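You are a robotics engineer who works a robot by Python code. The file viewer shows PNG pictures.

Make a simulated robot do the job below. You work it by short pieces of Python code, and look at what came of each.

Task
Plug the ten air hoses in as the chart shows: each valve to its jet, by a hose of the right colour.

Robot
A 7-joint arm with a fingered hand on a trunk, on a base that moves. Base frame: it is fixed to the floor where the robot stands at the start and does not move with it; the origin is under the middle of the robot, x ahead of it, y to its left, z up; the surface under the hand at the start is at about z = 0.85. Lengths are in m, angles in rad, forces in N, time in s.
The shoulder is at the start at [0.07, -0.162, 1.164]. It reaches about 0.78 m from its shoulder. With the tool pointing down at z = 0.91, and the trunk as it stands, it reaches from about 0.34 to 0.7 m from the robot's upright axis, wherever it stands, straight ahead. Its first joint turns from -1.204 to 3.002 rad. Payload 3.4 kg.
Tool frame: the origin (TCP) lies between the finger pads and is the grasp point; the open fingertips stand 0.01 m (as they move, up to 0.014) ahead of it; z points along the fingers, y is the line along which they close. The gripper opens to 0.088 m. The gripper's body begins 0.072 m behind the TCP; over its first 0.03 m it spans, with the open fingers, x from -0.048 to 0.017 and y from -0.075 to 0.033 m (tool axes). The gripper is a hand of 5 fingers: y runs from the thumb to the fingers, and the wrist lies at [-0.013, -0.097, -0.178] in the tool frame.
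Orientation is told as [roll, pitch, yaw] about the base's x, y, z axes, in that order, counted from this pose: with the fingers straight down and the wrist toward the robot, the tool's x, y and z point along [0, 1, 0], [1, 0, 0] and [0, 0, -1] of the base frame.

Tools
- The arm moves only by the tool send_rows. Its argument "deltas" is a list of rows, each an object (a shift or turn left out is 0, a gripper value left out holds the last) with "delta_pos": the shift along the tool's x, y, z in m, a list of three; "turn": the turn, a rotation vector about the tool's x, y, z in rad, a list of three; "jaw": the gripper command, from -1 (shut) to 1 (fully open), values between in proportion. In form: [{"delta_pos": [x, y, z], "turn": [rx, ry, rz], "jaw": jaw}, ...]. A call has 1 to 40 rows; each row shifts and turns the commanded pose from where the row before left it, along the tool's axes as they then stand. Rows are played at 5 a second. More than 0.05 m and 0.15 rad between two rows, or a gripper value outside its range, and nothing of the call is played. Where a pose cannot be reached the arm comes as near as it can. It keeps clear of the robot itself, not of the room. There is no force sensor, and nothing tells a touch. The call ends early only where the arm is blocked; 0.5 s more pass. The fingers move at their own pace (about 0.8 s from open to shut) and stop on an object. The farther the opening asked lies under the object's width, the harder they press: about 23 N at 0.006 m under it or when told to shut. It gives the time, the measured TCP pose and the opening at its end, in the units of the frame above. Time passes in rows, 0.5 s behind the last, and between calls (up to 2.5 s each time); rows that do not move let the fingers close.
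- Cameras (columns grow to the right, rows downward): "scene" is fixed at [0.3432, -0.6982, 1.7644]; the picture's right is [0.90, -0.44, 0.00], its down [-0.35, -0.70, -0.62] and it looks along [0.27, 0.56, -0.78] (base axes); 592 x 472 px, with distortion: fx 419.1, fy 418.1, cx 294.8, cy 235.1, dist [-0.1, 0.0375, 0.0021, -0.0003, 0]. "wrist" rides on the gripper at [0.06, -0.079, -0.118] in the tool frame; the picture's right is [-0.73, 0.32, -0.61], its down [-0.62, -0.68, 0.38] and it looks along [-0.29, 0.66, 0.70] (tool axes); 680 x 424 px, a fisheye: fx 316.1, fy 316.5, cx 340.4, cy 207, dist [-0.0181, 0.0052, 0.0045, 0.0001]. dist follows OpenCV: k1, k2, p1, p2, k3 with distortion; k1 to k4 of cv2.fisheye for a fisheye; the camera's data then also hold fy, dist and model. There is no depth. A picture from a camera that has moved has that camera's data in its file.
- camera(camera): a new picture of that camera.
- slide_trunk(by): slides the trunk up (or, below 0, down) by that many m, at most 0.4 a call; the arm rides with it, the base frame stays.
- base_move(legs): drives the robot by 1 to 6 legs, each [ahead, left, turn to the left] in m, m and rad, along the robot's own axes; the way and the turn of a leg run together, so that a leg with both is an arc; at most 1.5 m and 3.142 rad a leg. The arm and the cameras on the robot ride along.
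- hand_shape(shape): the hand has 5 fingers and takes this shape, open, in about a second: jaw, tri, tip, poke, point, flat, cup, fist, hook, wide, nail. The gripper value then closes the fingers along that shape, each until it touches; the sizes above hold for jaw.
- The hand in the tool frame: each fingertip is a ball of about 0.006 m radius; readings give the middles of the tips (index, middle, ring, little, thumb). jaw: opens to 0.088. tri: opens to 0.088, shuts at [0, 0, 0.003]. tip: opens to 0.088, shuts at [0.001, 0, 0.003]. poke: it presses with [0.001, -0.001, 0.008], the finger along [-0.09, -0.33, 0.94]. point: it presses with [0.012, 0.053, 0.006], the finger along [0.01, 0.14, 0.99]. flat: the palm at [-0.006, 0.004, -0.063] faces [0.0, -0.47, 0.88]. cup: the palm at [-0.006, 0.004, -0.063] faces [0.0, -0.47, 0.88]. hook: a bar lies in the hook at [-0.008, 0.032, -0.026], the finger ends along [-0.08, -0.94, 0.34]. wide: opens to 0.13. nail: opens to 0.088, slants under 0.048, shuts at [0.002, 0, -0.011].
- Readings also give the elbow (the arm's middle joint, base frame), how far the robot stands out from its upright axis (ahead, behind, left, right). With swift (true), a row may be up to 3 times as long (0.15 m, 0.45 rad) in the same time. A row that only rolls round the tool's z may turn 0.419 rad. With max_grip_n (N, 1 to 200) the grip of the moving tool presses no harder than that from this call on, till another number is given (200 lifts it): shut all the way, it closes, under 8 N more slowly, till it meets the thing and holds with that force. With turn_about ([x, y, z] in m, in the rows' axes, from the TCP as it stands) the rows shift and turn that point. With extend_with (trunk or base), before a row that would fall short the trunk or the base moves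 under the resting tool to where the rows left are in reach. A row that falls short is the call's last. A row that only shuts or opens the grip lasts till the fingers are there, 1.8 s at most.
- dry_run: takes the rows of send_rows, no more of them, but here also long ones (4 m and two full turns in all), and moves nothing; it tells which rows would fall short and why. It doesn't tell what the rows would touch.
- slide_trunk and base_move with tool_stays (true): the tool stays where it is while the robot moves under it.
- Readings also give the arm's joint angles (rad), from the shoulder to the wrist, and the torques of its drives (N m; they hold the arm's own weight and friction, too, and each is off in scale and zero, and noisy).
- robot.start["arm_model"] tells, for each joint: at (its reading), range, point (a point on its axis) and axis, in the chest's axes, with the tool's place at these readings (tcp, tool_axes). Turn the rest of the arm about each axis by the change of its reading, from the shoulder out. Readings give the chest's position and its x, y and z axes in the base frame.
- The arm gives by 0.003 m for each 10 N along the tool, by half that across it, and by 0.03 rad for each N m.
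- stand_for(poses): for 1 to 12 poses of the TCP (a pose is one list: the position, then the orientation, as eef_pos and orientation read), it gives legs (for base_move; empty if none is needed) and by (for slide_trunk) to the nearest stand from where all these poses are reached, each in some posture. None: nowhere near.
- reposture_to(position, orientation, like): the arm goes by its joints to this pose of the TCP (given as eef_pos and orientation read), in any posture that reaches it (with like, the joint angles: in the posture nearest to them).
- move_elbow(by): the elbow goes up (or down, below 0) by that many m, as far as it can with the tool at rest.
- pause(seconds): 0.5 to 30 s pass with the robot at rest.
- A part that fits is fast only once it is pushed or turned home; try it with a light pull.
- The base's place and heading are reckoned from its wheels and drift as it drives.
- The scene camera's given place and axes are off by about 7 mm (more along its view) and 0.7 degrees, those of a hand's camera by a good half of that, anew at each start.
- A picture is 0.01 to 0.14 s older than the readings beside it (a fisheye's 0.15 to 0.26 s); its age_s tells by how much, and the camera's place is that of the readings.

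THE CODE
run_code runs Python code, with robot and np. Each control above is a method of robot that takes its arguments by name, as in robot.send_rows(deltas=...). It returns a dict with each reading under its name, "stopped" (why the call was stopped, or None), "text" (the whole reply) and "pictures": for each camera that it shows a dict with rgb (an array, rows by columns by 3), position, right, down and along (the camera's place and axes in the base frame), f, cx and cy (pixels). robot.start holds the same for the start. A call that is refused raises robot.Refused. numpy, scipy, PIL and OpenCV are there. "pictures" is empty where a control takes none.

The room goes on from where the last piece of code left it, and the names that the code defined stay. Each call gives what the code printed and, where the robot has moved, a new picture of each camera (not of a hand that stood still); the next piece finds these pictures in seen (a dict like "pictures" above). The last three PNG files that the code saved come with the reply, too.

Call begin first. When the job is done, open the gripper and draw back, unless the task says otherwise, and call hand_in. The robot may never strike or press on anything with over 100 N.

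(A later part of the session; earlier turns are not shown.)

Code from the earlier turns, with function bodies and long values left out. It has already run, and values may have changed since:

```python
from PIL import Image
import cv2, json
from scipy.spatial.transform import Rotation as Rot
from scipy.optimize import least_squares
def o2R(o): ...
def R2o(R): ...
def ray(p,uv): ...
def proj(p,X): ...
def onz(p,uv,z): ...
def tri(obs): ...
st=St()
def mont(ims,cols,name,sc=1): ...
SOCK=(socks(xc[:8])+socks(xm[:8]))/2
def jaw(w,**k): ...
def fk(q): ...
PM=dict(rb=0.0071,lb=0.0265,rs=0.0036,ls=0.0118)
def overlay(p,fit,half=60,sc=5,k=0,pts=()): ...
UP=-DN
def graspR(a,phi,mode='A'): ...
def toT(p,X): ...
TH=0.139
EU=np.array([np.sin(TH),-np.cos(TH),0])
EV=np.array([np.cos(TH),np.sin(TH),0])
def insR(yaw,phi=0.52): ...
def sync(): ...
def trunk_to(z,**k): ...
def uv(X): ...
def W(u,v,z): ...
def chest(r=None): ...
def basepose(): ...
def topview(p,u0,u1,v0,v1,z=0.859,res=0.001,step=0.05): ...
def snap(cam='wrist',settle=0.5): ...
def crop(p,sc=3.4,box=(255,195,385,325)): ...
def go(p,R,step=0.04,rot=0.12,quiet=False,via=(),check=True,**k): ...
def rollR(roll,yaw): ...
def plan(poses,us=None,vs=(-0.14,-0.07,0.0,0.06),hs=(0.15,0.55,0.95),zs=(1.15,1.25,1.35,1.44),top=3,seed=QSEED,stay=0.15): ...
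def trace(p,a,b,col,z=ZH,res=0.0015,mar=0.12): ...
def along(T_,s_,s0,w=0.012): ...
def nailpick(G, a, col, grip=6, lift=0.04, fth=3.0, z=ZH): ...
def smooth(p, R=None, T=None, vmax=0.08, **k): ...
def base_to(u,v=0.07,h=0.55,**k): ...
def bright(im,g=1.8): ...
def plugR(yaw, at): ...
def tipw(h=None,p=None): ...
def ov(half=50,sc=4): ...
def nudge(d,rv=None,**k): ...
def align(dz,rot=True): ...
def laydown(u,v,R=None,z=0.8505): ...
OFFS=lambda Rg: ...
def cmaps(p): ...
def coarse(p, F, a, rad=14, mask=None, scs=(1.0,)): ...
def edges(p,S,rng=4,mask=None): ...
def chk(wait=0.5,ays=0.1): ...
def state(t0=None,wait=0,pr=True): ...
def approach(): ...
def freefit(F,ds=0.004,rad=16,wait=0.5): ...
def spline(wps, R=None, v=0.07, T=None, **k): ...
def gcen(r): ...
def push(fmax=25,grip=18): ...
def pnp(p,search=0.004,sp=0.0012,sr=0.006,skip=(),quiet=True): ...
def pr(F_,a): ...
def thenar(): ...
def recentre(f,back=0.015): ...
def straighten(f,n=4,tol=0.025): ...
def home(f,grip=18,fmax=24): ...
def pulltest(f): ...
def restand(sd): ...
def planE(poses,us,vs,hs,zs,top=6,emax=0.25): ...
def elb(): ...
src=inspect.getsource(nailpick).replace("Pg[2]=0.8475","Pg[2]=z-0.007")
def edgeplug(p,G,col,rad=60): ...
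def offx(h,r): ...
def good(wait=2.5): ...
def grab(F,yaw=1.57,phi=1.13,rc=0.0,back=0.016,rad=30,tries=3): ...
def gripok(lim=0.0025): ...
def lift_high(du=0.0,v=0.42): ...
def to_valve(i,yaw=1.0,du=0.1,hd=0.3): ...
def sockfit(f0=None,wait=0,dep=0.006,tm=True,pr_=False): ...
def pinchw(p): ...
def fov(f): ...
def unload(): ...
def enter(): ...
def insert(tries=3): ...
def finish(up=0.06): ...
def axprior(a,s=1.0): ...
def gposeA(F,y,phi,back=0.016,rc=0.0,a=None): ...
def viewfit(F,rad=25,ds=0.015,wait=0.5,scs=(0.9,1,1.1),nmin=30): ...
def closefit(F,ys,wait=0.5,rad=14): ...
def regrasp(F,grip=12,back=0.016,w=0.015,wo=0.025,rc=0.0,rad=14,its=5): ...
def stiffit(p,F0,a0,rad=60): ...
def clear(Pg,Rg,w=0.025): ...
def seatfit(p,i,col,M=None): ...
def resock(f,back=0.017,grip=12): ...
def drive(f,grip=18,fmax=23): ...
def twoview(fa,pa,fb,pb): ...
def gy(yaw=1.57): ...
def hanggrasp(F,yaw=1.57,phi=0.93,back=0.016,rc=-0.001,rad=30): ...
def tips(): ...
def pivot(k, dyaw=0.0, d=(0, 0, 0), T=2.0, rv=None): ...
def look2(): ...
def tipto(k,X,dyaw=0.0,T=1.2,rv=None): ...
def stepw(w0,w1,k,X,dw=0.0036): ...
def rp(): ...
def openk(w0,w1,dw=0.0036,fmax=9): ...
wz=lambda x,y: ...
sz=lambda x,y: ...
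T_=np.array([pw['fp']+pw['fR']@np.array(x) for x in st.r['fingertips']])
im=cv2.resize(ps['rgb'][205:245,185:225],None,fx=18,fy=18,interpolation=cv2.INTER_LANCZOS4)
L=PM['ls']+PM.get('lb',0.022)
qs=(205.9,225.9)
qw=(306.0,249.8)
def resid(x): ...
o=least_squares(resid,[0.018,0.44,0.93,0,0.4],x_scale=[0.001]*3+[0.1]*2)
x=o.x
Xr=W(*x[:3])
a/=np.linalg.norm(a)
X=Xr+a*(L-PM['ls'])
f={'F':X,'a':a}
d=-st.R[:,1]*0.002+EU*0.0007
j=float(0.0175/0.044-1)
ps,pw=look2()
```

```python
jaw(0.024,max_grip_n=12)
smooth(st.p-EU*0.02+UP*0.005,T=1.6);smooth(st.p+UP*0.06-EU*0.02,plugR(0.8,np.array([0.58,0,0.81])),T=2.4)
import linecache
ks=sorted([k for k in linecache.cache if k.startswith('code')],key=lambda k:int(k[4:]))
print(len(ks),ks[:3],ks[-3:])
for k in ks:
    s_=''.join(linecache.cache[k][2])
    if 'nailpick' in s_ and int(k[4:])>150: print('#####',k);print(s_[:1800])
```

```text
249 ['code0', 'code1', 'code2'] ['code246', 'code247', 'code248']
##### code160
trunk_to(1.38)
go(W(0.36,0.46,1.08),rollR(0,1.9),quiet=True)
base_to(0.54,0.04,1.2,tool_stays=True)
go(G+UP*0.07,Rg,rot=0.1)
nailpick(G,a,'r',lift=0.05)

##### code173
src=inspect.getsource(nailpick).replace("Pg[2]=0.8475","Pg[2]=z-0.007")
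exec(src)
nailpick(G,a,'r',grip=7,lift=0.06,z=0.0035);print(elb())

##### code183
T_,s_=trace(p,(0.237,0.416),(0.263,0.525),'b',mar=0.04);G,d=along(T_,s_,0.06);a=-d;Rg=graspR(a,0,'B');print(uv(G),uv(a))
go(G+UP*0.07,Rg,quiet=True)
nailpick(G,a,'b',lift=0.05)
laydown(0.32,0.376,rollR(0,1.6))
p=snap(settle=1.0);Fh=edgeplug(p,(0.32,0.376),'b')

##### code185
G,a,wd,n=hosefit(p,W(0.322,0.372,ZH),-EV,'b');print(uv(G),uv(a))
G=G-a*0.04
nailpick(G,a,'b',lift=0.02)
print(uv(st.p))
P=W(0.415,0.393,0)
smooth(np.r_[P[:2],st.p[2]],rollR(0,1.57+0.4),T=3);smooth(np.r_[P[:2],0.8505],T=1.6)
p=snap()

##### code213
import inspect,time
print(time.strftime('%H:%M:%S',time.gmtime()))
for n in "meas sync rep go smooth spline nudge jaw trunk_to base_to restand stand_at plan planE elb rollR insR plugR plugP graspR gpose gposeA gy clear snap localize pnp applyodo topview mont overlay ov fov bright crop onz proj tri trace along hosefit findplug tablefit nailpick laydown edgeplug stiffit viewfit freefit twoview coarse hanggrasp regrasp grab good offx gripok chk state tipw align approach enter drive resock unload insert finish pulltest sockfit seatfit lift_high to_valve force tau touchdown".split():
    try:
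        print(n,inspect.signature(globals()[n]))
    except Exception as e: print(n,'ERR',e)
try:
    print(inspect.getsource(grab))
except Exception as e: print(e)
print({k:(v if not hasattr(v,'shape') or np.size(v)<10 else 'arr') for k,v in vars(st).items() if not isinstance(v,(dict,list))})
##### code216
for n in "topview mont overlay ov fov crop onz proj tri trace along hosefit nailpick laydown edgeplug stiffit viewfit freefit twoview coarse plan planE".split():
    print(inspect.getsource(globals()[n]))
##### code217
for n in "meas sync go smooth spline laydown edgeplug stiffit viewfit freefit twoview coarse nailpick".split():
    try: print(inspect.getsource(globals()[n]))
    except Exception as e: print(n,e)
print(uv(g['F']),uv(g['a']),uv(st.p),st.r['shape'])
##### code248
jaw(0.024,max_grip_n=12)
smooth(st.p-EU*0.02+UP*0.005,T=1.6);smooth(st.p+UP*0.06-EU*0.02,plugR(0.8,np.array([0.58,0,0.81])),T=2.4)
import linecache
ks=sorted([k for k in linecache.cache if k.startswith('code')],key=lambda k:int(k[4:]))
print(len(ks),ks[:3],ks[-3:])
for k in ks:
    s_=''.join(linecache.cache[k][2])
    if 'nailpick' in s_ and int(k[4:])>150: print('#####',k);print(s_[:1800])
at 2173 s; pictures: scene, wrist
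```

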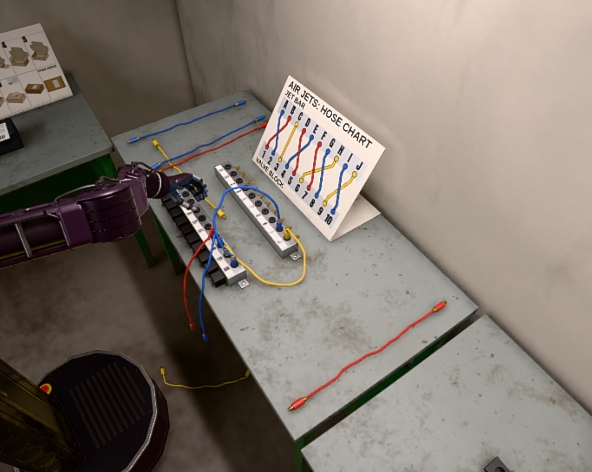

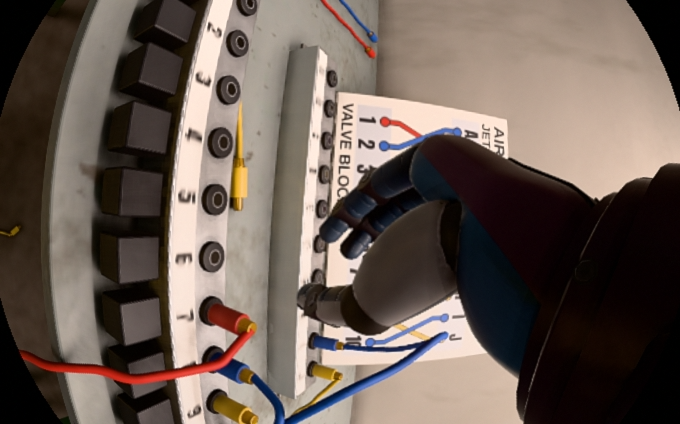

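```python
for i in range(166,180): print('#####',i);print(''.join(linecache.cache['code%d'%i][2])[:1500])
print(src)
ps=snap('scene',0)
for q in [(162,371),(165,383),(185,387),(205,388),(230,383),(248,374)]: print(q,np.round(uv(onz(ps,q,0.005)[0]),3))
mont([bright(crop(ps,6,(140,340,280,420)),2)],1,'a.png')
```

```text
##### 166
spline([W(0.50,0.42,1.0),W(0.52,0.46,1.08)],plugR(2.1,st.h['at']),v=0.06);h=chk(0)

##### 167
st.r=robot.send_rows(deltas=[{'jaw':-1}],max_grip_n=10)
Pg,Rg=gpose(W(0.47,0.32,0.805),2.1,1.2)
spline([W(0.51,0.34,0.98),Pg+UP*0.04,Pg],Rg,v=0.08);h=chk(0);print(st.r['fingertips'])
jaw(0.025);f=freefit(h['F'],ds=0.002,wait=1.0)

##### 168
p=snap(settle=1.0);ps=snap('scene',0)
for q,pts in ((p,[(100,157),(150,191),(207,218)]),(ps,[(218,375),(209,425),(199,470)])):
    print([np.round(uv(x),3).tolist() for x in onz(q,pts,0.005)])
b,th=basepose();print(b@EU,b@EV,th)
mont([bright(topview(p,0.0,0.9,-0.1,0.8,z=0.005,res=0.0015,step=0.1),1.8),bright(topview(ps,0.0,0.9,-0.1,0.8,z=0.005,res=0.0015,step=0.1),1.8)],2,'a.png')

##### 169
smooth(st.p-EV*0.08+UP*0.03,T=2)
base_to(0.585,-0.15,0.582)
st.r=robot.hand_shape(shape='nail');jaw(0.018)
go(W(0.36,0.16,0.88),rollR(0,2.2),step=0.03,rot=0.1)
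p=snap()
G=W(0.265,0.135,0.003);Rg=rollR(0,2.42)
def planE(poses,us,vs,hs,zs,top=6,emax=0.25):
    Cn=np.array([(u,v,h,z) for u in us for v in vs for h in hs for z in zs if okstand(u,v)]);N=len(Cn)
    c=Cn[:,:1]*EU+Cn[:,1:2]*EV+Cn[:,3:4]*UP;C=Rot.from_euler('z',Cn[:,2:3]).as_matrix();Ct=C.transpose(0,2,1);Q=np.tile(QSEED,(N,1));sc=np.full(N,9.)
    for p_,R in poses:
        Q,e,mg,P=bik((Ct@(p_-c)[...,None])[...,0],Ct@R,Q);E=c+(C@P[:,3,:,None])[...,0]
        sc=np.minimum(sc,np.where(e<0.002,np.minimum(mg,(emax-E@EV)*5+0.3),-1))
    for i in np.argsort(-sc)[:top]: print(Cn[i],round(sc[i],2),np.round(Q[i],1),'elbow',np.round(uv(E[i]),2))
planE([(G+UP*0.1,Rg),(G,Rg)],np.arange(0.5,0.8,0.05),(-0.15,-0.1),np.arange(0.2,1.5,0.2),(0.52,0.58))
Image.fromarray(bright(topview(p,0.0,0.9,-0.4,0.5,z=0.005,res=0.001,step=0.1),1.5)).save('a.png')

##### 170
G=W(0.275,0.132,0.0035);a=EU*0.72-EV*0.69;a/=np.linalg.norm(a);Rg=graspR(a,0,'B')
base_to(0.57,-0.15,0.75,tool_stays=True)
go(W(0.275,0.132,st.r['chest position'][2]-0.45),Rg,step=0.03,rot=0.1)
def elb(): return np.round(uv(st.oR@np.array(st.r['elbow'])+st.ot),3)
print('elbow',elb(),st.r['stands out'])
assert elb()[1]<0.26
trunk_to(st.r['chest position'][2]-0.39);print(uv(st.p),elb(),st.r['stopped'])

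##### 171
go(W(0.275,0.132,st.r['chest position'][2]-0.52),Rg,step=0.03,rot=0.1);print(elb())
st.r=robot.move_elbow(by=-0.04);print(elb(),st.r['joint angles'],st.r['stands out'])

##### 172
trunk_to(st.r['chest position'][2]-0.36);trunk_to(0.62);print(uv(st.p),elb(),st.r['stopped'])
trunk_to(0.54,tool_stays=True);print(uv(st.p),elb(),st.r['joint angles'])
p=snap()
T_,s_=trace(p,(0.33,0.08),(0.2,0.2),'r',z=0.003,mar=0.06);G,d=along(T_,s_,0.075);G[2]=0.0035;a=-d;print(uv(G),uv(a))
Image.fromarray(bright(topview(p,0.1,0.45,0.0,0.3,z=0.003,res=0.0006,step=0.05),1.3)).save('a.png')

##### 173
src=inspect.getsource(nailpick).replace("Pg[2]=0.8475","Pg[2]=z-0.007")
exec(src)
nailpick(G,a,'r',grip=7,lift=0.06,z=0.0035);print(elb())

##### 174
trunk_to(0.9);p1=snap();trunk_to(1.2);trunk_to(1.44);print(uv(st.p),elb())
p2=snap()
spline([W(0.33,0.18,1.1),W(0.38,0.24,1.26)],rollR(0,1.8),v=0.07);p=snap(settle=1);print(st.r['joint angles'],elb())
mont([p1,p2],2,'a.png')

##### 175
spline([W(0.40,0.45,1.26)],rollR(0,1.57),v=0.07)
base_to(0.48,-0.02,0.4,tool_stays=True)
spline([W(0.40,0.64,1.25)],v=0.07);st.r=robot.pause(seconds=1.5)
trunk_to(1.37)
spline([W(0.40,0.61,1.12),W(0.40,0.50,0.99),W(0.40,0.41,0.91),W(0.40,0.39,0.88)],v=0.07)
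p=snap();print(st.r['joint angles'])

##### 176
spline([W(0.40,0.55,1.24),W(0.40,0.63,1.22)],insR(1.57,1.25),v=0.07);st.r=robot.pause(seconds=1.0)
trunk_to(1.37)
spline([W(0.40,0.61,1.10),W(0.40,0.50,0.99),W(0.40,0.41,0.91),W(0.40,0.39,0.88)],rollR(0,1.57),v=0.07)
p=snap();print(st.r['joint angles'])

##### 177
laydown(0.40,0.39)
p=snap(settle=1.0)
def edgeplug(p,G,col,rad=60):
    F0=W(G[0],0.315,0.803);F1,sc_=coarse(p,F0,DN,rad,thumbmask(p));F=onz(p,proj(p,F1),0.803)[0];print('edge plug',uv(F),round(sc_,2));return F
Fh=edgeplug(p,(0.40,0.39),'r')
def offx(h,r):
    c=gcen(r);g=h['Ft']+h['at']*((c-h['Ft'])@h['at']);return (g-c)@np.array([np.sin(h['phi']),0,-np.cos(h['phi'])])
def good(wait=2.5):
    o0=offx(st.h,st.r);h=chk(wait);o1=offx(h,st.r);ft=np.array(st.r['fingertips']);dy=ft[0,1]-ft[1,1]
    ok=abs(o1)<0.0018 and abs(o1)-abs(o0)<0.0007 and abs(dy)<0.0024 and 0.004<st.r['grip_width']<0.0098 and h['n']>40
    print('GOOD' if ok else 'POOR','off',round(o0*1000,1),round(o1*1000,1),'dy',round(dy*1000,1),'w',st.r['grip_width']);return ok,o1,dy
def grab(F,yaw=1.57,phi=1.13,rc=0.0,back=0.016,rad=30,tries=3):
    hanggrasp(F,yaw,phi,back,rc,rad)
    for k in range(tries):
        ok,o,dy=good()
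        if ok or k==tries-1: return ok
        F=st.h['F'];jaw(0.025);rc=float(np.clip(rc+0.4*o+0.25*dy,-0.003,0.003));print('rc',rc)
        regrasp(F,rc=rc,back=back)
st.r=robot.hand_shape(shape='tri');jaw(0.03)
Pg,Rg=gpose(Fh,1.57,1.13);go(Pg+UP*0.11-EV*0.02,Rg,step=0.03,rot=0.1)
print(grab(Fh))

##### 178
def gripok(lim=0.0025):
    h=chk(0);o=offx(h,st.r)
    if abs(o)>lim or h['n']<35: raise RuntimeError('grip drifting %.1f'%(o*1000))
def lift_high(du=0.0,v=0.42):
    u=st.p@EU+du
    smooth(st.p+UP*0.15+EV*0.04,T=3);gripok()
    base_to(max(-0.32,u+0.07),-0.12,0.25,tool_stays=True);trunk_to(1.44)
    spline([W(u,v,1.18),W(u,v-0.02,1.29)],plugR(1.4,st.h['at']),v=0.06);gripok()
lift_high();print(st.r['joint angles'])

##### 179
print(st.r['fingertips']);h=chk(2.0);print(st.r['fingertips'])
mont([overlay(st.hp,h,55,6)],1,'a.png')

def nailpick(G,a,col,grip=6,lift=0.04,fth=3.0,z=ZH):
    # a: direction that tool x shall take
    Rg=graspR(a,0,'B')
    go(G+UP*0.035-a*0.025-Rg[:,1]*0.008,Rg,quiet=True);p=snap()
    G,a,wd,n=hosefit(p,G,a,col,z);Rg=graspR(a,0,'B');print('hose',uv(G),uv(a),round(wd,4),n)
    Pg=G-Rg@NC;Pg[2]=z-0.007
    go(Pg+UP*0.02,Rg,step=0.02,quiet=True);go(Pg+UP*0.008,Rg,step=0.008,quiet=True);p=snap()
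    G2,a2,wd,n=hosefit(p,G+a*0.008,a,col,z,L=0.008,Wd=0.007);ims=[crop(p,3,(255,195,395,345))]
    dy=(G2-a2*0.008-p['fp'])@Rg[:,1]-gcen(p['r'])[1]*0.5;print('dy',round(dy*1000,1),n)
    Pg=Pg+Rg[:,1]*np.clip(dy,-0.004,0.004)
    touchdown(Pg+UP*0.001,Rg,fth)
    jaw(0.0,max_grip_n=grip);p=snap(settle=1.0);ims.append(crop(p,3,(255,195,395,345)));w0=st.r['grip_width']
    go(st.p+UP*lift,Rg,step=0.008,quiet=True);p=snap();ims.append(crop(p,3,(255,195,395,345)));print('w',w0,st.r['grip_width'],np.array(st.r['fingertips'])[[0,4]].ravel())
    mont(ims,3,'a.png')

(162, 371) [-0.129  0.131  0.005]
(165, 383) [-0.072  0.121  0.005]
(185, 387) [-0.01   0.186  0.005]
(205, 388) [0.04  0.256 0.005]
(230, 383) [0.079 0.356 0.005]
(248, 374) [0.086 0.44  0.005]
at 2173 s; pictures: a.png
```

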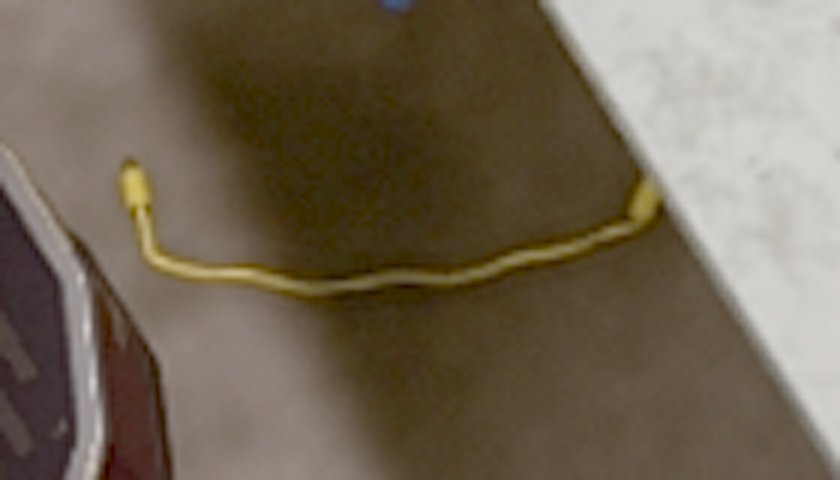

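```python
smooth(st.p+UP*0.05-EV*0.06-EU*0.02,T=2)
base_to(-0.01,-0.33,0.25)
st.r=robot.hand_shape(shape='nail');jaw(0.018,max_grip_n=12)
G=W(-0.045,0.148,0.0035);a=W(-0.69,-0.72,0);a/=np.linalg.norm(a);Rg=graspR(a,0,'B');print(TH,uv(Rg[:,1]),uv(st.p))
planE([(G+UP*0.1,Rg),(G,Rg)],np.arange(-0.3,0.45,0.05),(-0.3,-0.25,-0.2,-0.15),np.arange(-0.4,1.9,0.2),(0.52,0.58),top=10)
```

```text
base u,v,h [-0.01  -0.329  0.244] stop None
0.139 [-0.722   0.6919  0.    ] [-0.0378  0.2053  1.036 ]
[-0.3  -0.3   0.6   0.58] 0.98 [ 0.1  1.1 -1.1  1.   0.3  0.3  0.7] elbow [ 0.04 -0.03  0.42]
[-0.25 -0.3   0.2   0.58] 0.9 [ 0.3  0.7 -0.8  1.1  1.5 -0.5 -1. ] elbow [ 0.07 -0.11  0.34]
[-0.25 -0.3   0.4   0.58] 0.89 [ 0.1  0.8 -0.6  1.2  1.6 -0.4 -1. ] elbow [ 0.08 -0.1   0.36]
[-0.3  -0.25  0.2   0.58] 0.89 [ 0.1  0.8 -0.6  1.2  1.6 -0.5 -1.2] elbow [ 0.05 -0.11  0.35]
[-0.25 -0.3   0.6   0.58] 0.86 [ 0.1  1.1 -1.2  1.2  0.6  0.2  0.5] elbow [ 0.08 -0.02  0.41]
[-0.3  -0.25  0.4   0.58] 0.84 [ 0.4  1.1 -1.5  1.2  0.6  0.2  0.4] elbow [ 0.07 -0.01  0.42]
[-0.3  -0.3   0.2   0.52] 0.84 [ 0.3  0.9 -0.8  1.3  1.5 -0.6 -0.9] elbow [ 0.08 -0.13  0.32]
[-0.2  -0.3   0.2   0.58] 0.83 [ 0.4  0.7 -1.   1.1  1.3 -0.4 -0.7] elbow [ 0.12 -0.1   0.35]
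[-0.2  -0.3   0.4   0.58] 0.82 [ 0.4  0.9 -1.2  1.2  1.3 -0.1 -0.4] elbow [ 0.13 -0.05  0.38]
[-0.3  -0.25  0.    0.58] 0.81 [ 0.3  0.6 -0.8  1.1  1.5 -0.6 -1.2] elbow [ 0.04 -0.12  0.34]
at 2180 s; pictures: scene, wrist
```

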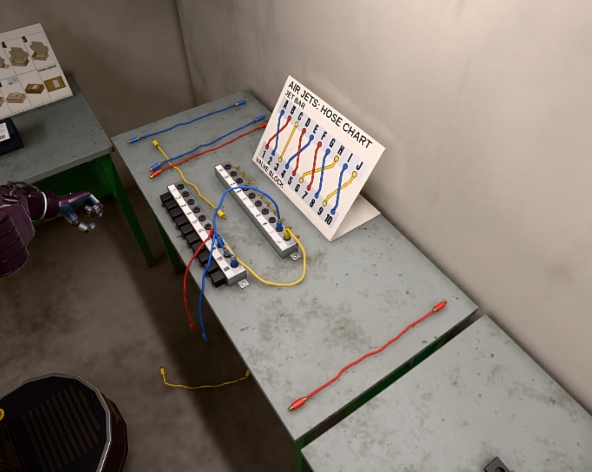

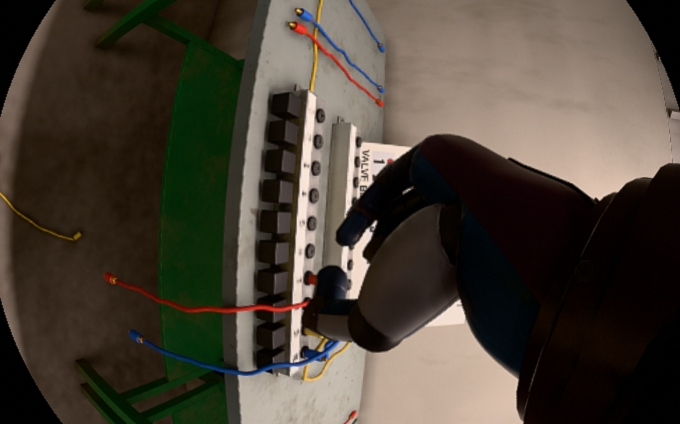

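```python
go(W(-0.045,0.148,0.95),Rg,step=0.03,rot=0.1)
base_to(-0.2,-0.3,0.45,tool_stays=True)
go(W(-0.045,0.148,st.r['chest position'][2]-0.5),Rg,step=0.03,rot=0.1);print(elb(),st.r['stands out'])
assert elb()[1]<0.2
trunk_to(st.r['chest position'][2]-0.36);print(uv(st.p),elb(),st.r['stopped'])
p=snap()
Image.fromarray(bright(topview(p,-0.35,0.25,-0.1,0.55,z=0.004,res=0.001,step=0.1),1.5)).save('a.png')
```

```text
t 2182.3 uvz [-0.0461  0.1473  0.9497] err [-0.9  1.  -0.3] w 0.0182 q [ 1.42  0.56 -1.99  1.84  0.68 -0.7   1.05]
base u,v,h [-0.194 -0.302  0.45 ] stop None
t 2188.9 uvz [-0.0482  0.1504  0.8034] err [ 1.9  3.5 -0.5] w 0.0182 q [ 0.72  1.15 -1.7   1.63  0.   -0.2   1.22]
[ 0.164 -0.009  1.186] [0.429, 0.261, 0.261, 0.498]
[-0.048   0.1497  0.4424] [ 0.162 -0.008  0.829] None
at 2194 s; pictures: scene, wrist, a.png
```

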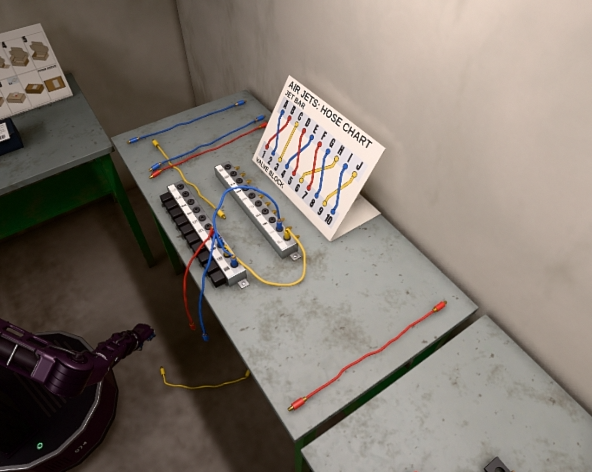

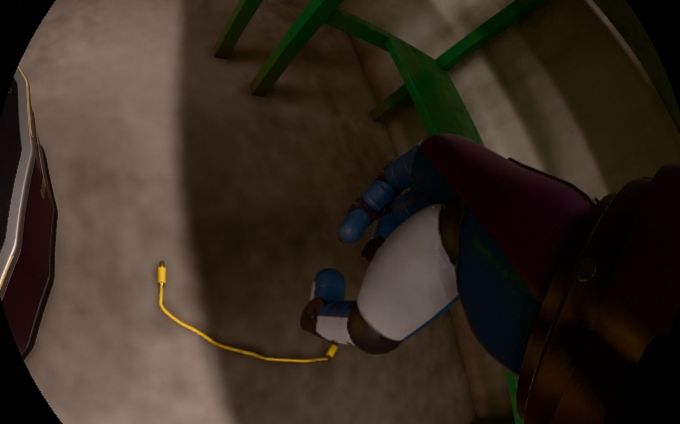

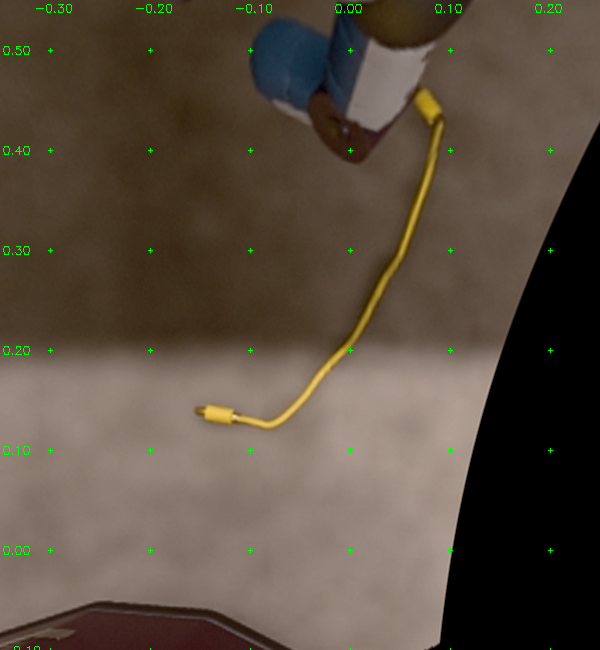

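```python
st.col='y'
trunk_to(0.62);print(uv(st.p),elb(),st.r['stopped'])
trunk_to(0.57,tool_stays=True);print(uv(st.p),elb(),st.r['joint angles'])
p=snap()
T_,s_=trace(p,(-0.11,0.133),(0.01,0.22),'y',z=0.003,mar=0.06);G,d=along(T_,s_,0.085);G[2]=0.0035;a=-d;print(uv(G),uv(a))
Image.fromarray(bright(topview(p,-0.2,0.15,0.0,0.3,z=0.003,res=0.0006,step=0.05),1.3)).save('b.png')
```

```text
[-0.0473  0.15    0.1201] [ 0.161 -0.007  0.504] None
[-0.0469  0.1502  0.1198] [ 0.177 -0.004  0.493] [0.986, 1.26, -1.908, 1.822, 0.178, -0.258, 1.112]
[-0.0394  0.1655  0.0035] [-0.5703 -0.8214 -0.    ]
at 2201 s; pictures: scene, wrist, b.png
```

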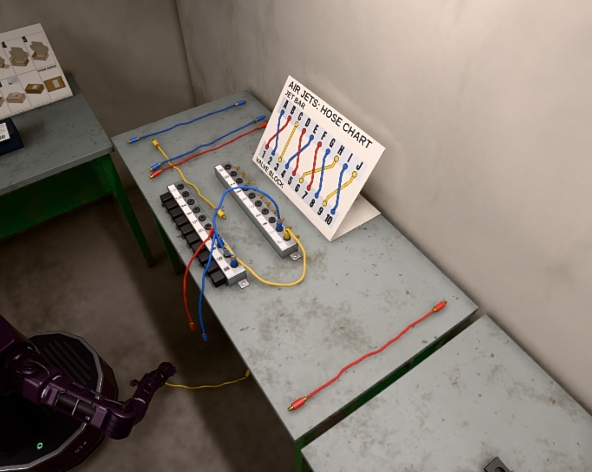

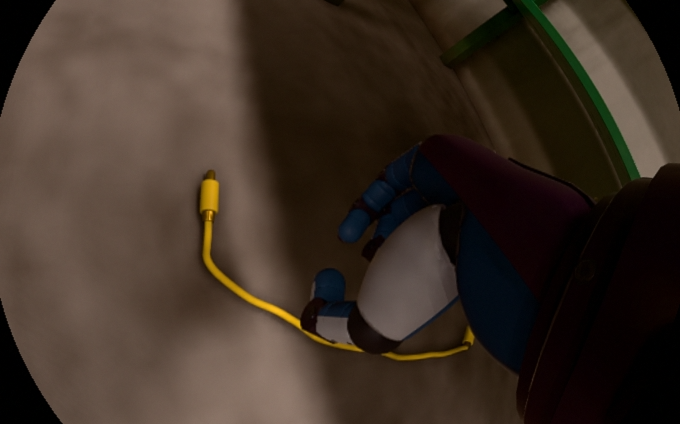

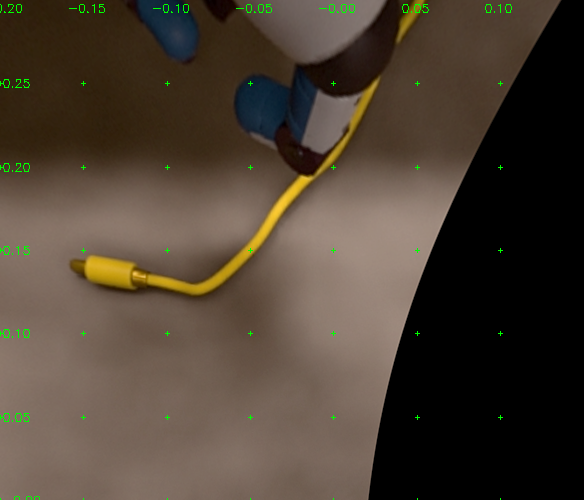

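```python
nailpick(G,a,'y',grip=7,lift=0.06,z=0.0035);print(elb())
```

```text
hose [-0.04    0.1659  0.0035] [-0.5002 -0.8659  0.    ] 0.0073 48
dy 0.8 32
touch [(-1.0, -0.3), (-1.8, 0.6), (-2.6, 0.2), (-3.4, 3.6)] z -0.0044
w 0.0011 0.0002 [ 0.0037  0.0015 -0.0102  0.0026 -0.0133 -0.012 ]
[0.141 0.018 0.454]
at 2217 s; pictures: scene, wrist, a.png
```

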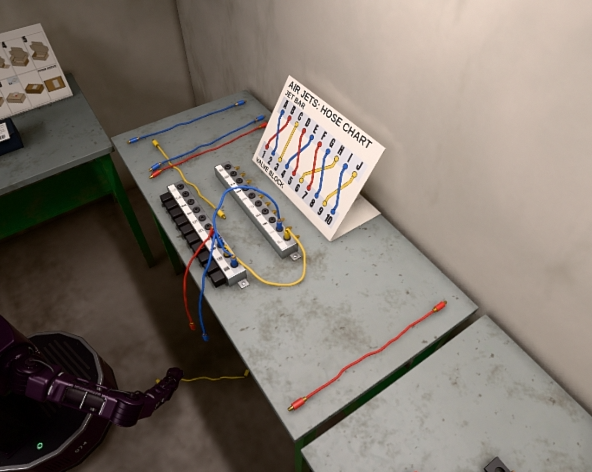

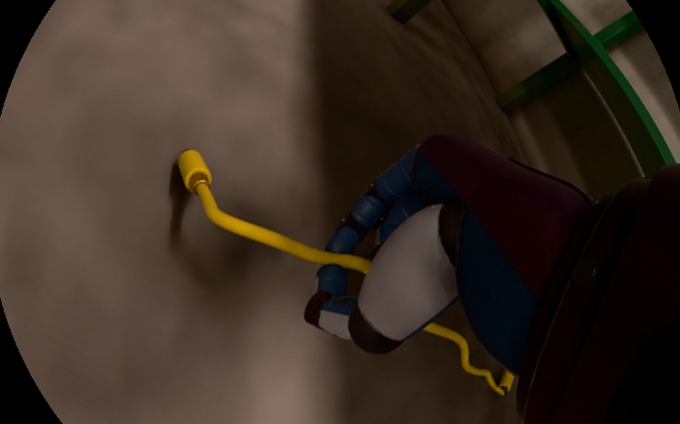

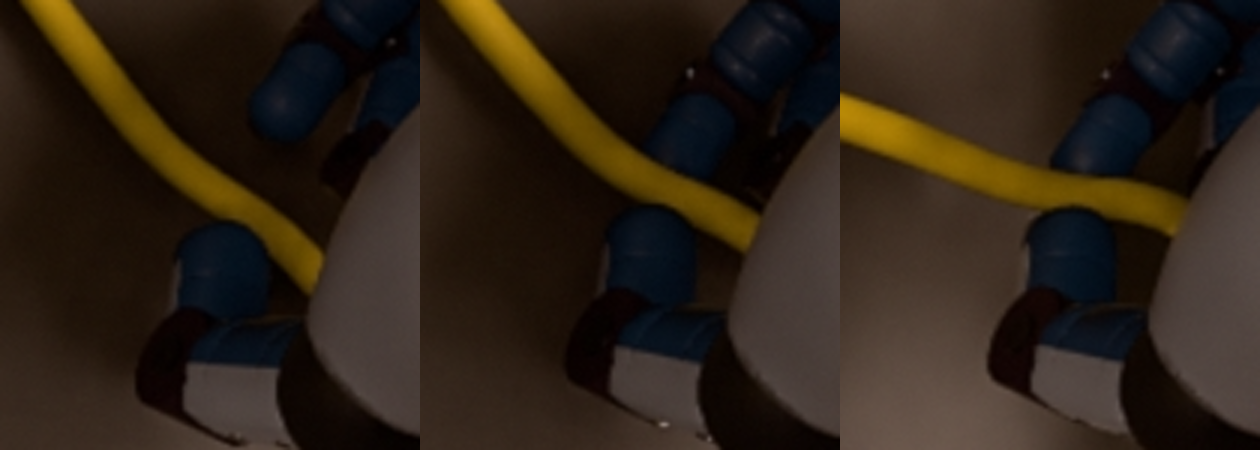

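```python
trunk_to(0.9);p1=snap();trunk_to(1.2);trunk_to(1.44);print(uv(st.p),elb())
p2=snap()
base_to(0.27,-0.3,0.3);print(uv(st.p),elb())
spline([W(0.39,0.18,1.1),W(0.40,0.22,1.27)],rollR(0,1.4),v=0.07);p=snap(settle=1);print(st.r['joint angles'],elb())
mont([p1,p2],2,'a.png')
```

```text
[-0.0392  0.1668  0.9272] [0.139 0.02  1.325]
base u,v,h [ 0.266 -0.293  0.297] stop None
[0.49   0.1443 0.9262] [ 0.647 -0.028  1.325]
[1.442, 1.119, -1.37, 1.702, -1.201, 1.155, 2.41] [ 0.651 -0.002  1.429]
at 2247 s; pictures: scene, wrist, a.png
```

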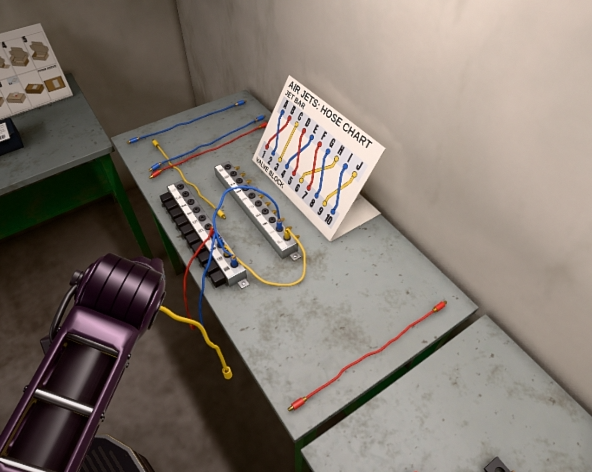

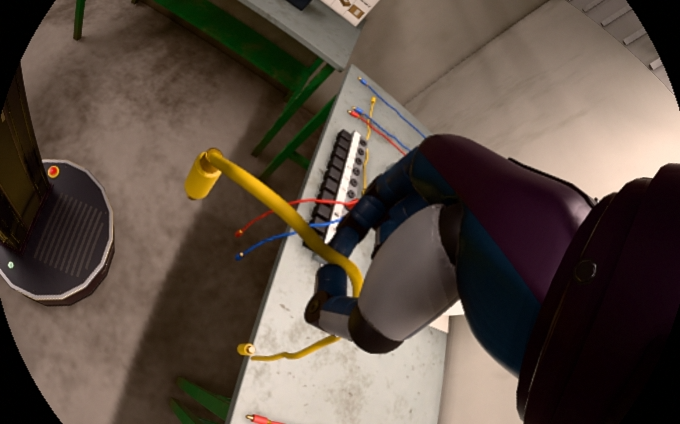

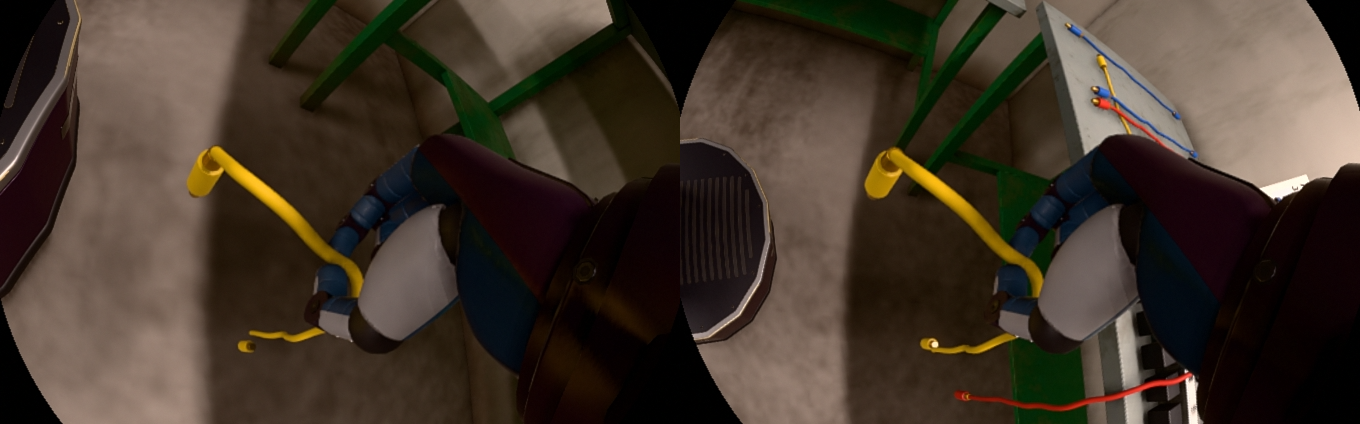

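```python
ps=snap('scene',0);X,e=tri([(ps,(227,373)),(p,(245,350))]);print(uv(X),e,uv(st.p))
poses=[(W(0.39,0.42,1.25),insR(0.6,1.2)),(W(0.39,0.55,1.12),insR(0.3,1.3)),(W(0.39,0.72,0.88),rollR(0,0.0))]
sd=plan(poses,us=(0.15,0.25,0.35),vs=(-0.1,-0.03,0.04),hs=(-0.2,0.15,0.5),zs=(1.3,1.38,1.44))
```

```text
[0.4182 0.2965 0.9703] [1.1546030634626048, 1.5629410146232536] [0.4  0.22 1.27]
stand [0.15 0.04 0.15 1.3 ] m 0.0 [[2.0, 1.4, -1.5, 2.5, 1.5, -1.4, 0.3], [1.1, 0.3, -1.2, 0.2, 1.3, -0.5, -0.1]]
stand [0.25 0.04 0.15 1.3 ] m -0.5 [[2.4, 1.0, -1.9, 2.5, 1.4, -1.3, 0.8], [1.1, 0.2, -1.4, 0.5, 0.9, -0.6, 0.5]]
stand [0.35 0.04 0.15 1.3 ] m -0.5 [[2.4, 0.6, -1.9, 2.4, 1.4, -1.2, 1.2], [1.1, -0.1, -1.4, 0.2, 0.9, -0.6, 0.6]]
at 2247 s; pictures: none, as the robot has not moved
```

```python
for yw in (0.3,0.0,-0.4):
    print(yw);poses=[(W(0.37,0.40,1.10),rollR(0,max(yw,0.3))),(W(0.37,0.55,0.95),rollR(0,yw)),(W(0.37,0.65,0.865),rollR(0,yw))]
    sd=plan(poses,us=(0.0,0.1,0.2,0.3),vs=(-0.03,0.06),hs=(-0.2,0.15,0.5),zs=(1.2,1.3,1.38),top=2)
```

```text
0.3
stand [0.   0.06 0.15 1.2 ] m 0.34 [[1.0, 2.0, -0.9, 2.2, 1.9, -0.9, -0.1], [0.9, 0.9, -0.9, 1.1, 1.4, -0.8, -0.4]]
stand [0.   0.06 0.15 1.3 ] m 0.3 [[0.6, 2.0, -1.0, 2.2, 1.7, -0.4, -0.0], [0.8, 0.7, -0.7, 0.6, 1.4, -0.7, -0.8]]
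0.0
stand [0.   0.06 0.15 1.2 ] m 0.34 [[1.0, 2.0, -0.9, 2.2, 1.9, -0.9, -0.1], [0.9, 1.0, -1.0, 1.2, 1.1, -0.8, 0.2]]
stand [0.   0.06 0.15 1.3 ] m 0.3 [[0.6, 2.0, -1.0, 2.2, 1.7, -0.4, -0.0], [0.8, 0.8, -0.9, 0.9, 1.1, -0.6, -0.0]]
-0.4
stand [ 0.   -0.03  0.15  1.2 ] m 0.31 [[0.4, 1.7, -0.2, 1.9, 1.7, -1.0, 0.0], [1.2, 0.5, -1.1, 0.4, 1.0, -0.8, 0.4]]
stand [0.   0.06 0.15 1.3 ] m 0.3 [[0.6, 2.0, -1.0, 2.2, 1.7, -0.4, -0.0], [0.8, 0.8, -1.1, 1.0, 0.7, -0.7, 0.9]]
at 2247 s; pictures: none, as the robot has not moved
```

```python
trunk_to(1.30);print(uv(st.p))
spline([W(0.375,0.22,1.07)],rollR(0,0.9),v=0.07)
spline([W(0.375,0.33,1.08),W(0.375,0.42,1.08)],rollR(0,0.5),v=0.07)
base_to(0.10,-0.05,0.15,tool_stays=True);print(uv(st.p),st.r['joint angles'],elb())
p=snap()
```

```text
[0.4016 0.2187 1.1317]
t 2255.1 p [ 0.281  -0.3389  1.0665] o [0.0, -0.007, 1.015] w 0.0002 err [-186.8599  -25.6917  -13.5   ] [ 0.0052 -0.0047  0.3937] stop None
Traceback (most recent call last):
  File "code257", line 3, in <module>
    spline([W(0.375,0.33,1.08),W(0.375,0.42,1.08)],rollR(0,0.5),v=0.07)
    ~~~~~~^^^^^^^^^^^^^^^^^^^^^^^^^^^^^^^^^^^^^^^^^^^^^^^^^^^^^^^^^^^^^
  File "code133", line 12, in spline
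    if st.r['stopped'] or np.linalg.norm(meas()[0]-st.p)>0.008: rep();sync();raise RuntimeError('stopped '+str(st.r['stopped']))
                                                                             ^^^^^^^^^^^^^^^^^^^^^^^^^^^^^^^^^^^^^^^^^^^^^^^^^^^
RuntimeError: stopped None
at 2255 s; pictures: scene, wrist
```

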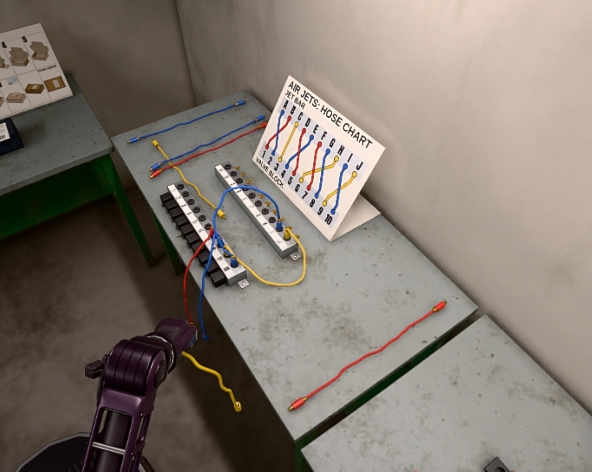

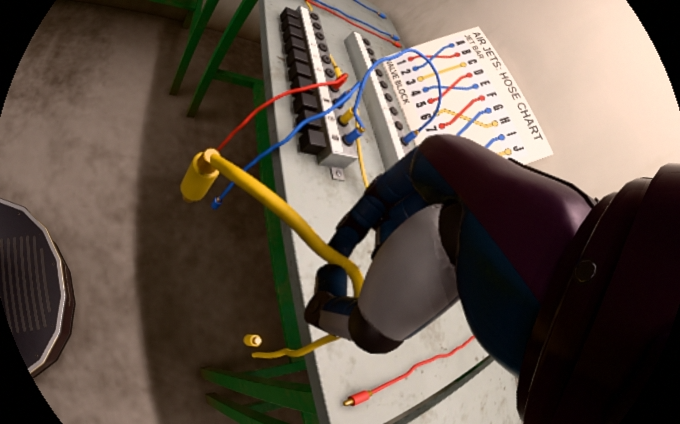

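```python
print(st.r['text'][:1500]);print(st.r['joint angles'],elb())
```

```text
time_s: 2255.1
eef_pos: [0.2931, -0.3545, 1.0665]
orientation: [0.0, -0.007, 1.015]
grip_width: 0.0002
shape: nail
fingertips: [[0.0047, 0.0019, -0.0102], [-0.0069, -0.0027, -0.0493], [-0.0215, -0.0041, -0.0545], [-0.0317, -0.0046, -0.0608], [0.0023, -0.0129, -0.0107]]
joint angles: [0.644, 0.808, -0.422, 1.883, -1.993, 1.408, 3.012]
joint torques: [11.03, 5.28, 3.47, 1.97, 0.16, -0.7, 0.0]
elbow: [0.0772, -0.6101, 1.1371]
out of reach, approached as far as the arm can: row 3 (row 3: joint 6, 7 at its end (1 is at the shoulder); short by 0.011 m and 0.035 rad)
joints allow a turn about the tool's z of: [0.0, -1.396]
trunk travel left (down, up): [-0.786, 0.154]
robot x, y, heading: [-0.2403, -0.3097, 0.279]
stands out: [0.55, 0.261, 0.261, 0.456]
chest position: [-0.2405, -0.31, 1.2996]
chest axes: [[0.9606, 0.2778, -0.0007], [-0.2778, 0.9606, 0.0019], [0.0012, -0.0016, 1.0]]
[0.644, 0.808, -0.422, 1.883, -1.993, 1.408, 3.012] [ 0.602 -0.014  1.137]
at 2255 s; pictures: none, as the robot has not moved
```

```python
spline([W(0.385,0.23,1.12)],rollR(0,1.3),v=0.07);trunk_to(1.44)
spline([W(0.385,0.33,1.25),W(0.385,0.44,1.24)],rollR(0,1.45),v=0.07);print(st.r['joint angles'])
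base_to(0.25,-0.10,0.2,tool_stays=True);print(uv(st.p),st.r['joint angles'],elb())
p=snap()
def R2o(R):
    f=least_squares(lambda o:Rot.from_matrix(o2R(o).T@R).as_rotvec(),[0,0,0.7]);return f.x.tolist()
def repost(P,R,like):
    Pb=st.oR.T@(P-st.ot);Rb=st.oR.T@R
    st.r=robot.reposture_to(position=Pb.tolist(),orientation=R2o(Rb),like=list(like));sync();print(uv(st.p),st.r['joint angles'],elb(),st.r['stopped'])
sd=plan([(W(0.385,0.46,1.2),insR(0.6,1.15))],us=(0.25,),vs=(-0.1,),hs=(0.2,),zs=(1.44,),top=1)
```

```text
DRY: would fall short: row 10, 11, 12, 13, 14 (row 10: joint 6 at its end (1 is at the shoulder); short by 0.015 m and 0.017 rad; no clear posture reaches the last pose from here; it does with the base 0.2 m ahead and 0.0 to the left; with extend_with the robot looks for a place from which the rows are in reach)
Traceback (most recent call last):
  File "code259", line 2, in <module>
    spline([W(0.385,0.33,1.25),W(0.385,0.44,1.24)],rollR(0,1.45),v=0.07);print(st.r['joint angles'])
    ~~~~~~^^^^^^^^^^^^^^^^^^^^^^^^^^^^^^^^^^^^^^^^^^^^^^^^^^^^^^^^^^^^^^
  File "code133", line 10, in spline
    if not dd['text'].startswith('every'): print('DRY:',dd['text'].split('\n')[0]);raise RuntimeError('unreachable')
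                                                                                   ^^^^^^^^^^^^^^^^^^^^^^^^^^^^^^^^^
RuntimeError: unreachable
at 2264 s; pictures: scene, wrist
```

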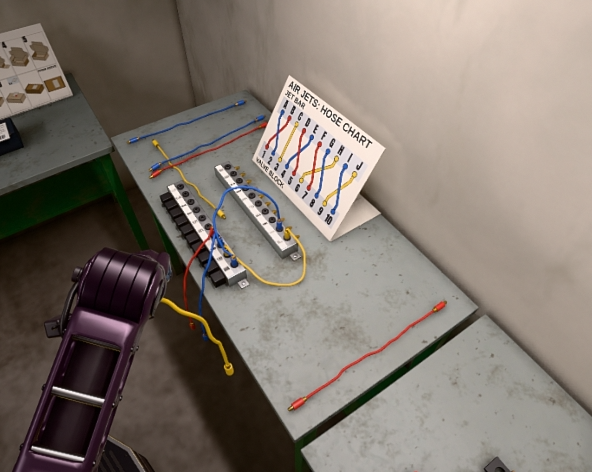

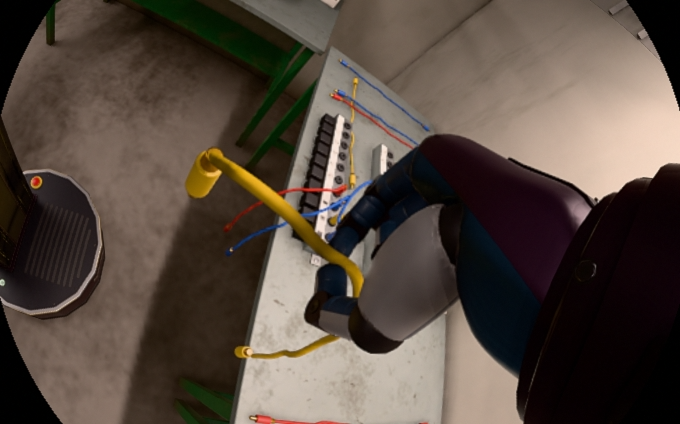

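```python
b,th=basepose();base_to(b@EU,b@EV+0.23,th);print(uv(st.p),st.r['joint angles'],elb())
def R2o(R):
    f=least_squares(lambda o:Rot.from_matrix(o2R(o).T@R).as_rotvec(),[0,0,0.7]);return f.x.tolist()
def repost(P,R,like):
    Pb=st.oR.T@(P-st.ot);Rb=st.oR.T@R
    st.r=robot.reposture_to(position=Pb.tolist(),orientation=R2o(Rb),like=list(like));sync();print(uv(st.p),st.r['joint angles'],elb(),st.r['stopped'])
for ph in (1.3,1.0,0.7):
    sd=plan([(W(0.385,0.48,1.22),insR(0.7,ph))],us=(0.266,),vs=(-0.063,),hs=(0.3,),zs=(1.44,),top=1)
```

```text
base u,v,h [ 0.265 -0.073  0.293] stop None
[0.3902 0.4503 1.2623] [1.005, 0.953, -0.742, 1.703, -1.518, 1.401, 2.601] [0.626 0.234 1.352]
stand [ 0.266 -0.063  0.3    1.44 ] m 0.34 [[1.3, 1.1, -1.4, 2.0, 0.9, -1.1, 0.4], [1.3, 1.1, -1.4, 2.0, 0.9, -1.1, 0.4]]
stand [ 0.266 -0.063  0.3    1.44 ] m 0.17 [[1.4, 1.0, -1.6, 2.1, 0.6, -1.2, 0.6], [1.4, 1.0, -1.6, 2.1, 0.6, -1.2, 0.6]]
stand [ 0.266 -0.063  0.3    1.44 ] m -0.53 [[1.3, 0.9, -1.6, 2.2, 0.2, -1.4, 0.6], [1.3, 0.9, -1.6, 2.2, 0.2, -1.4, 0.6]]
at 2269 s; pictures: scene, wrist
```

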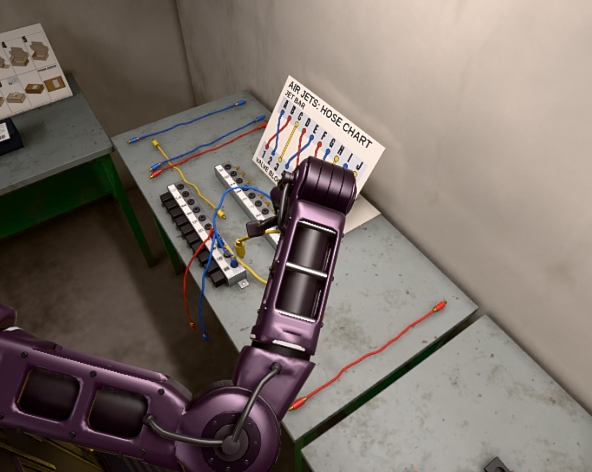

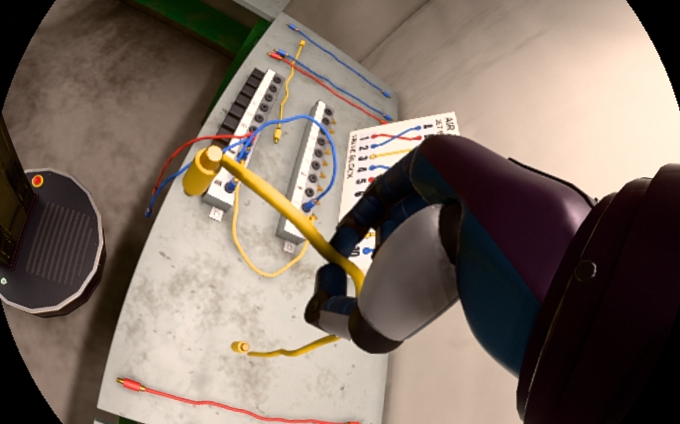

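```python
sd=plan([(W(0.385,0.48,1.22),insR(0.7,1.3))],us=(0.265,),vs=(-0.073,),hs=(0.293,),zs=(1.44,),top=1)
q0=np.array(st.r['joint angles']);q1=sd[1][0];c,C=chest(st.r)
for t in np.linspace(0,1,7):
    tt,R,P,A=fk(q0+(q1-q0)*t);print(np.round(uv(c+C@tt),2),'z',np.round(uv(C@R[:,2]),2),'x',np.round(uv(C@R[:,0]),2),'y',np.round(uv(C@R[:,1]),2))
```

```text
stand [ 0.265 -0.073  0.293  1.44 ] m 0.36 [[1.3, 1.0, -1.4, 2.0, 0.9, -1.1, 0.4], [1.3, 1.0, -1.4, 2.0, 0.9, -1.1, 0.4]]
[0.39 0.45 1.26] z [ 0.   -0.01 -1.  ] x [-0.27 -0.96  0.  ] y [-0.96  0.27 -0.01]
[0.3  0.44 1.32] z [-0.44  0.15 -0.88] x [-0.06 -0.99 -0.14] y [-0.89 -0.01  0.45]
[0.26 0.46 1.39] z [-0.73  0.31 -0.61] x [-0.19 -0.95 -0.25] y [-0.66 -0.07  0.75]
[0.26 0.5  1.43] z [-0.73  0.52 -0.44] x [-0.48 -0.85 -0.21] y [-0.49  0.06  0.87]
[0.29 0.55 1.4 ] z [-0.51  0.67 -0.55] x [-0.73 -0.67 -0.13] y [-0.45  0.33  0.83]
[0.33 0.55 1.31] z [-0.17  0.55 -0.82] x [-0.83 -0.53 -0.19] y [-0.53  0.65  0.55]
[0.39 0.48 1.22] z [ 0.2   0.17 -0.96] x [-0.74 -0.62 -0.27] y [-0.65  0.76  0.  ]
at 2269 s; pictures: none, as the robot has not moved
```

```python
repost(W(0.385,0.48,1.24),insR(0.7,1.3),q1);st.r=robot.pause(seconds=1.5);print(st.r['grip_width'])
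```

```text
Traceback (most recent call last):
  File "code262", line 1, in <module>
    repost(W(0.385,0.48,1.24),insR(0.7,1.3),q1);st.r=robot.pause(seconds=1.5);print(st.r['grip_width'])
    ~~~~~~^^^^^^^^^^^^^^^^^^^^^^^^^^^^^^^^^^^^^
  File "code260", line 6, in repost
    st.r=robot.reposture_to(position=Pb.tolist(),orientation=R2o(Rb),like=list(like));sync();print(uv(st.p),st.r['joint angles'],elb(),st.r['stopped'])
         ~~~~~~~~~~~~~~~~~~^^^^^^^^^^^^^^^^^^^^^^^^^^^^^^^^^^^^^^^^^^^^^^^^^^^^^^^^^^
Refused: it found no way there; nothing moved
at 2272 s; pictures: scene, wrist
```

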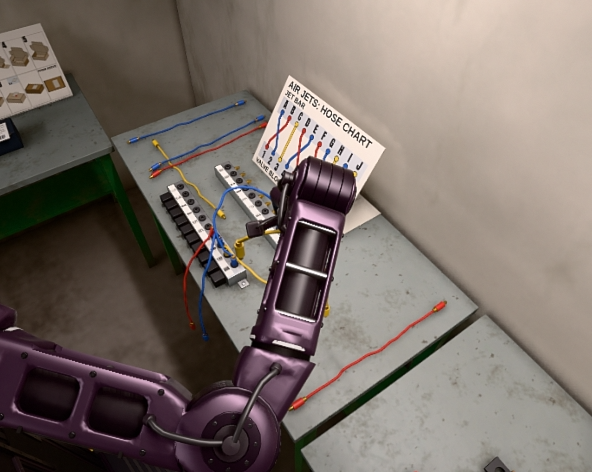

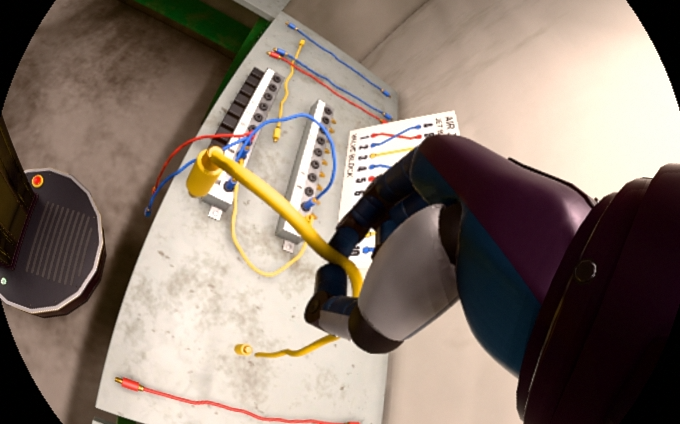

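```python
for t in (0.35,0.7,1.0):
    q=q0+(q1-q0)*t;tt,R,P,A=fk(q)
    repost(c+C@tt,C@R,q)
st.r=robot.pause(seconds=1.5);print(st.r['grip_width'])
```

```text
[0.2569 0.4623 1.3962] [1.119, 0.991, -0.979, 1.812, -0.661, 0.536, 1.841] [0.629 0.238 1.369] None
[0.2978 0.5532 1.3823] [1.19, 1.016, -1.169, 1.908, 0.216, -0.335, 1.037] [0.63  0.239 1.379] None
[0.3858 0.4811 1.22  ] [1.295, 1.044, -1.382, 1.984, 0.927, -1.08, 0.415] [0.635 0.238 1.398] None
0.0002
at 2283 s; pictures: scene, wrist
```

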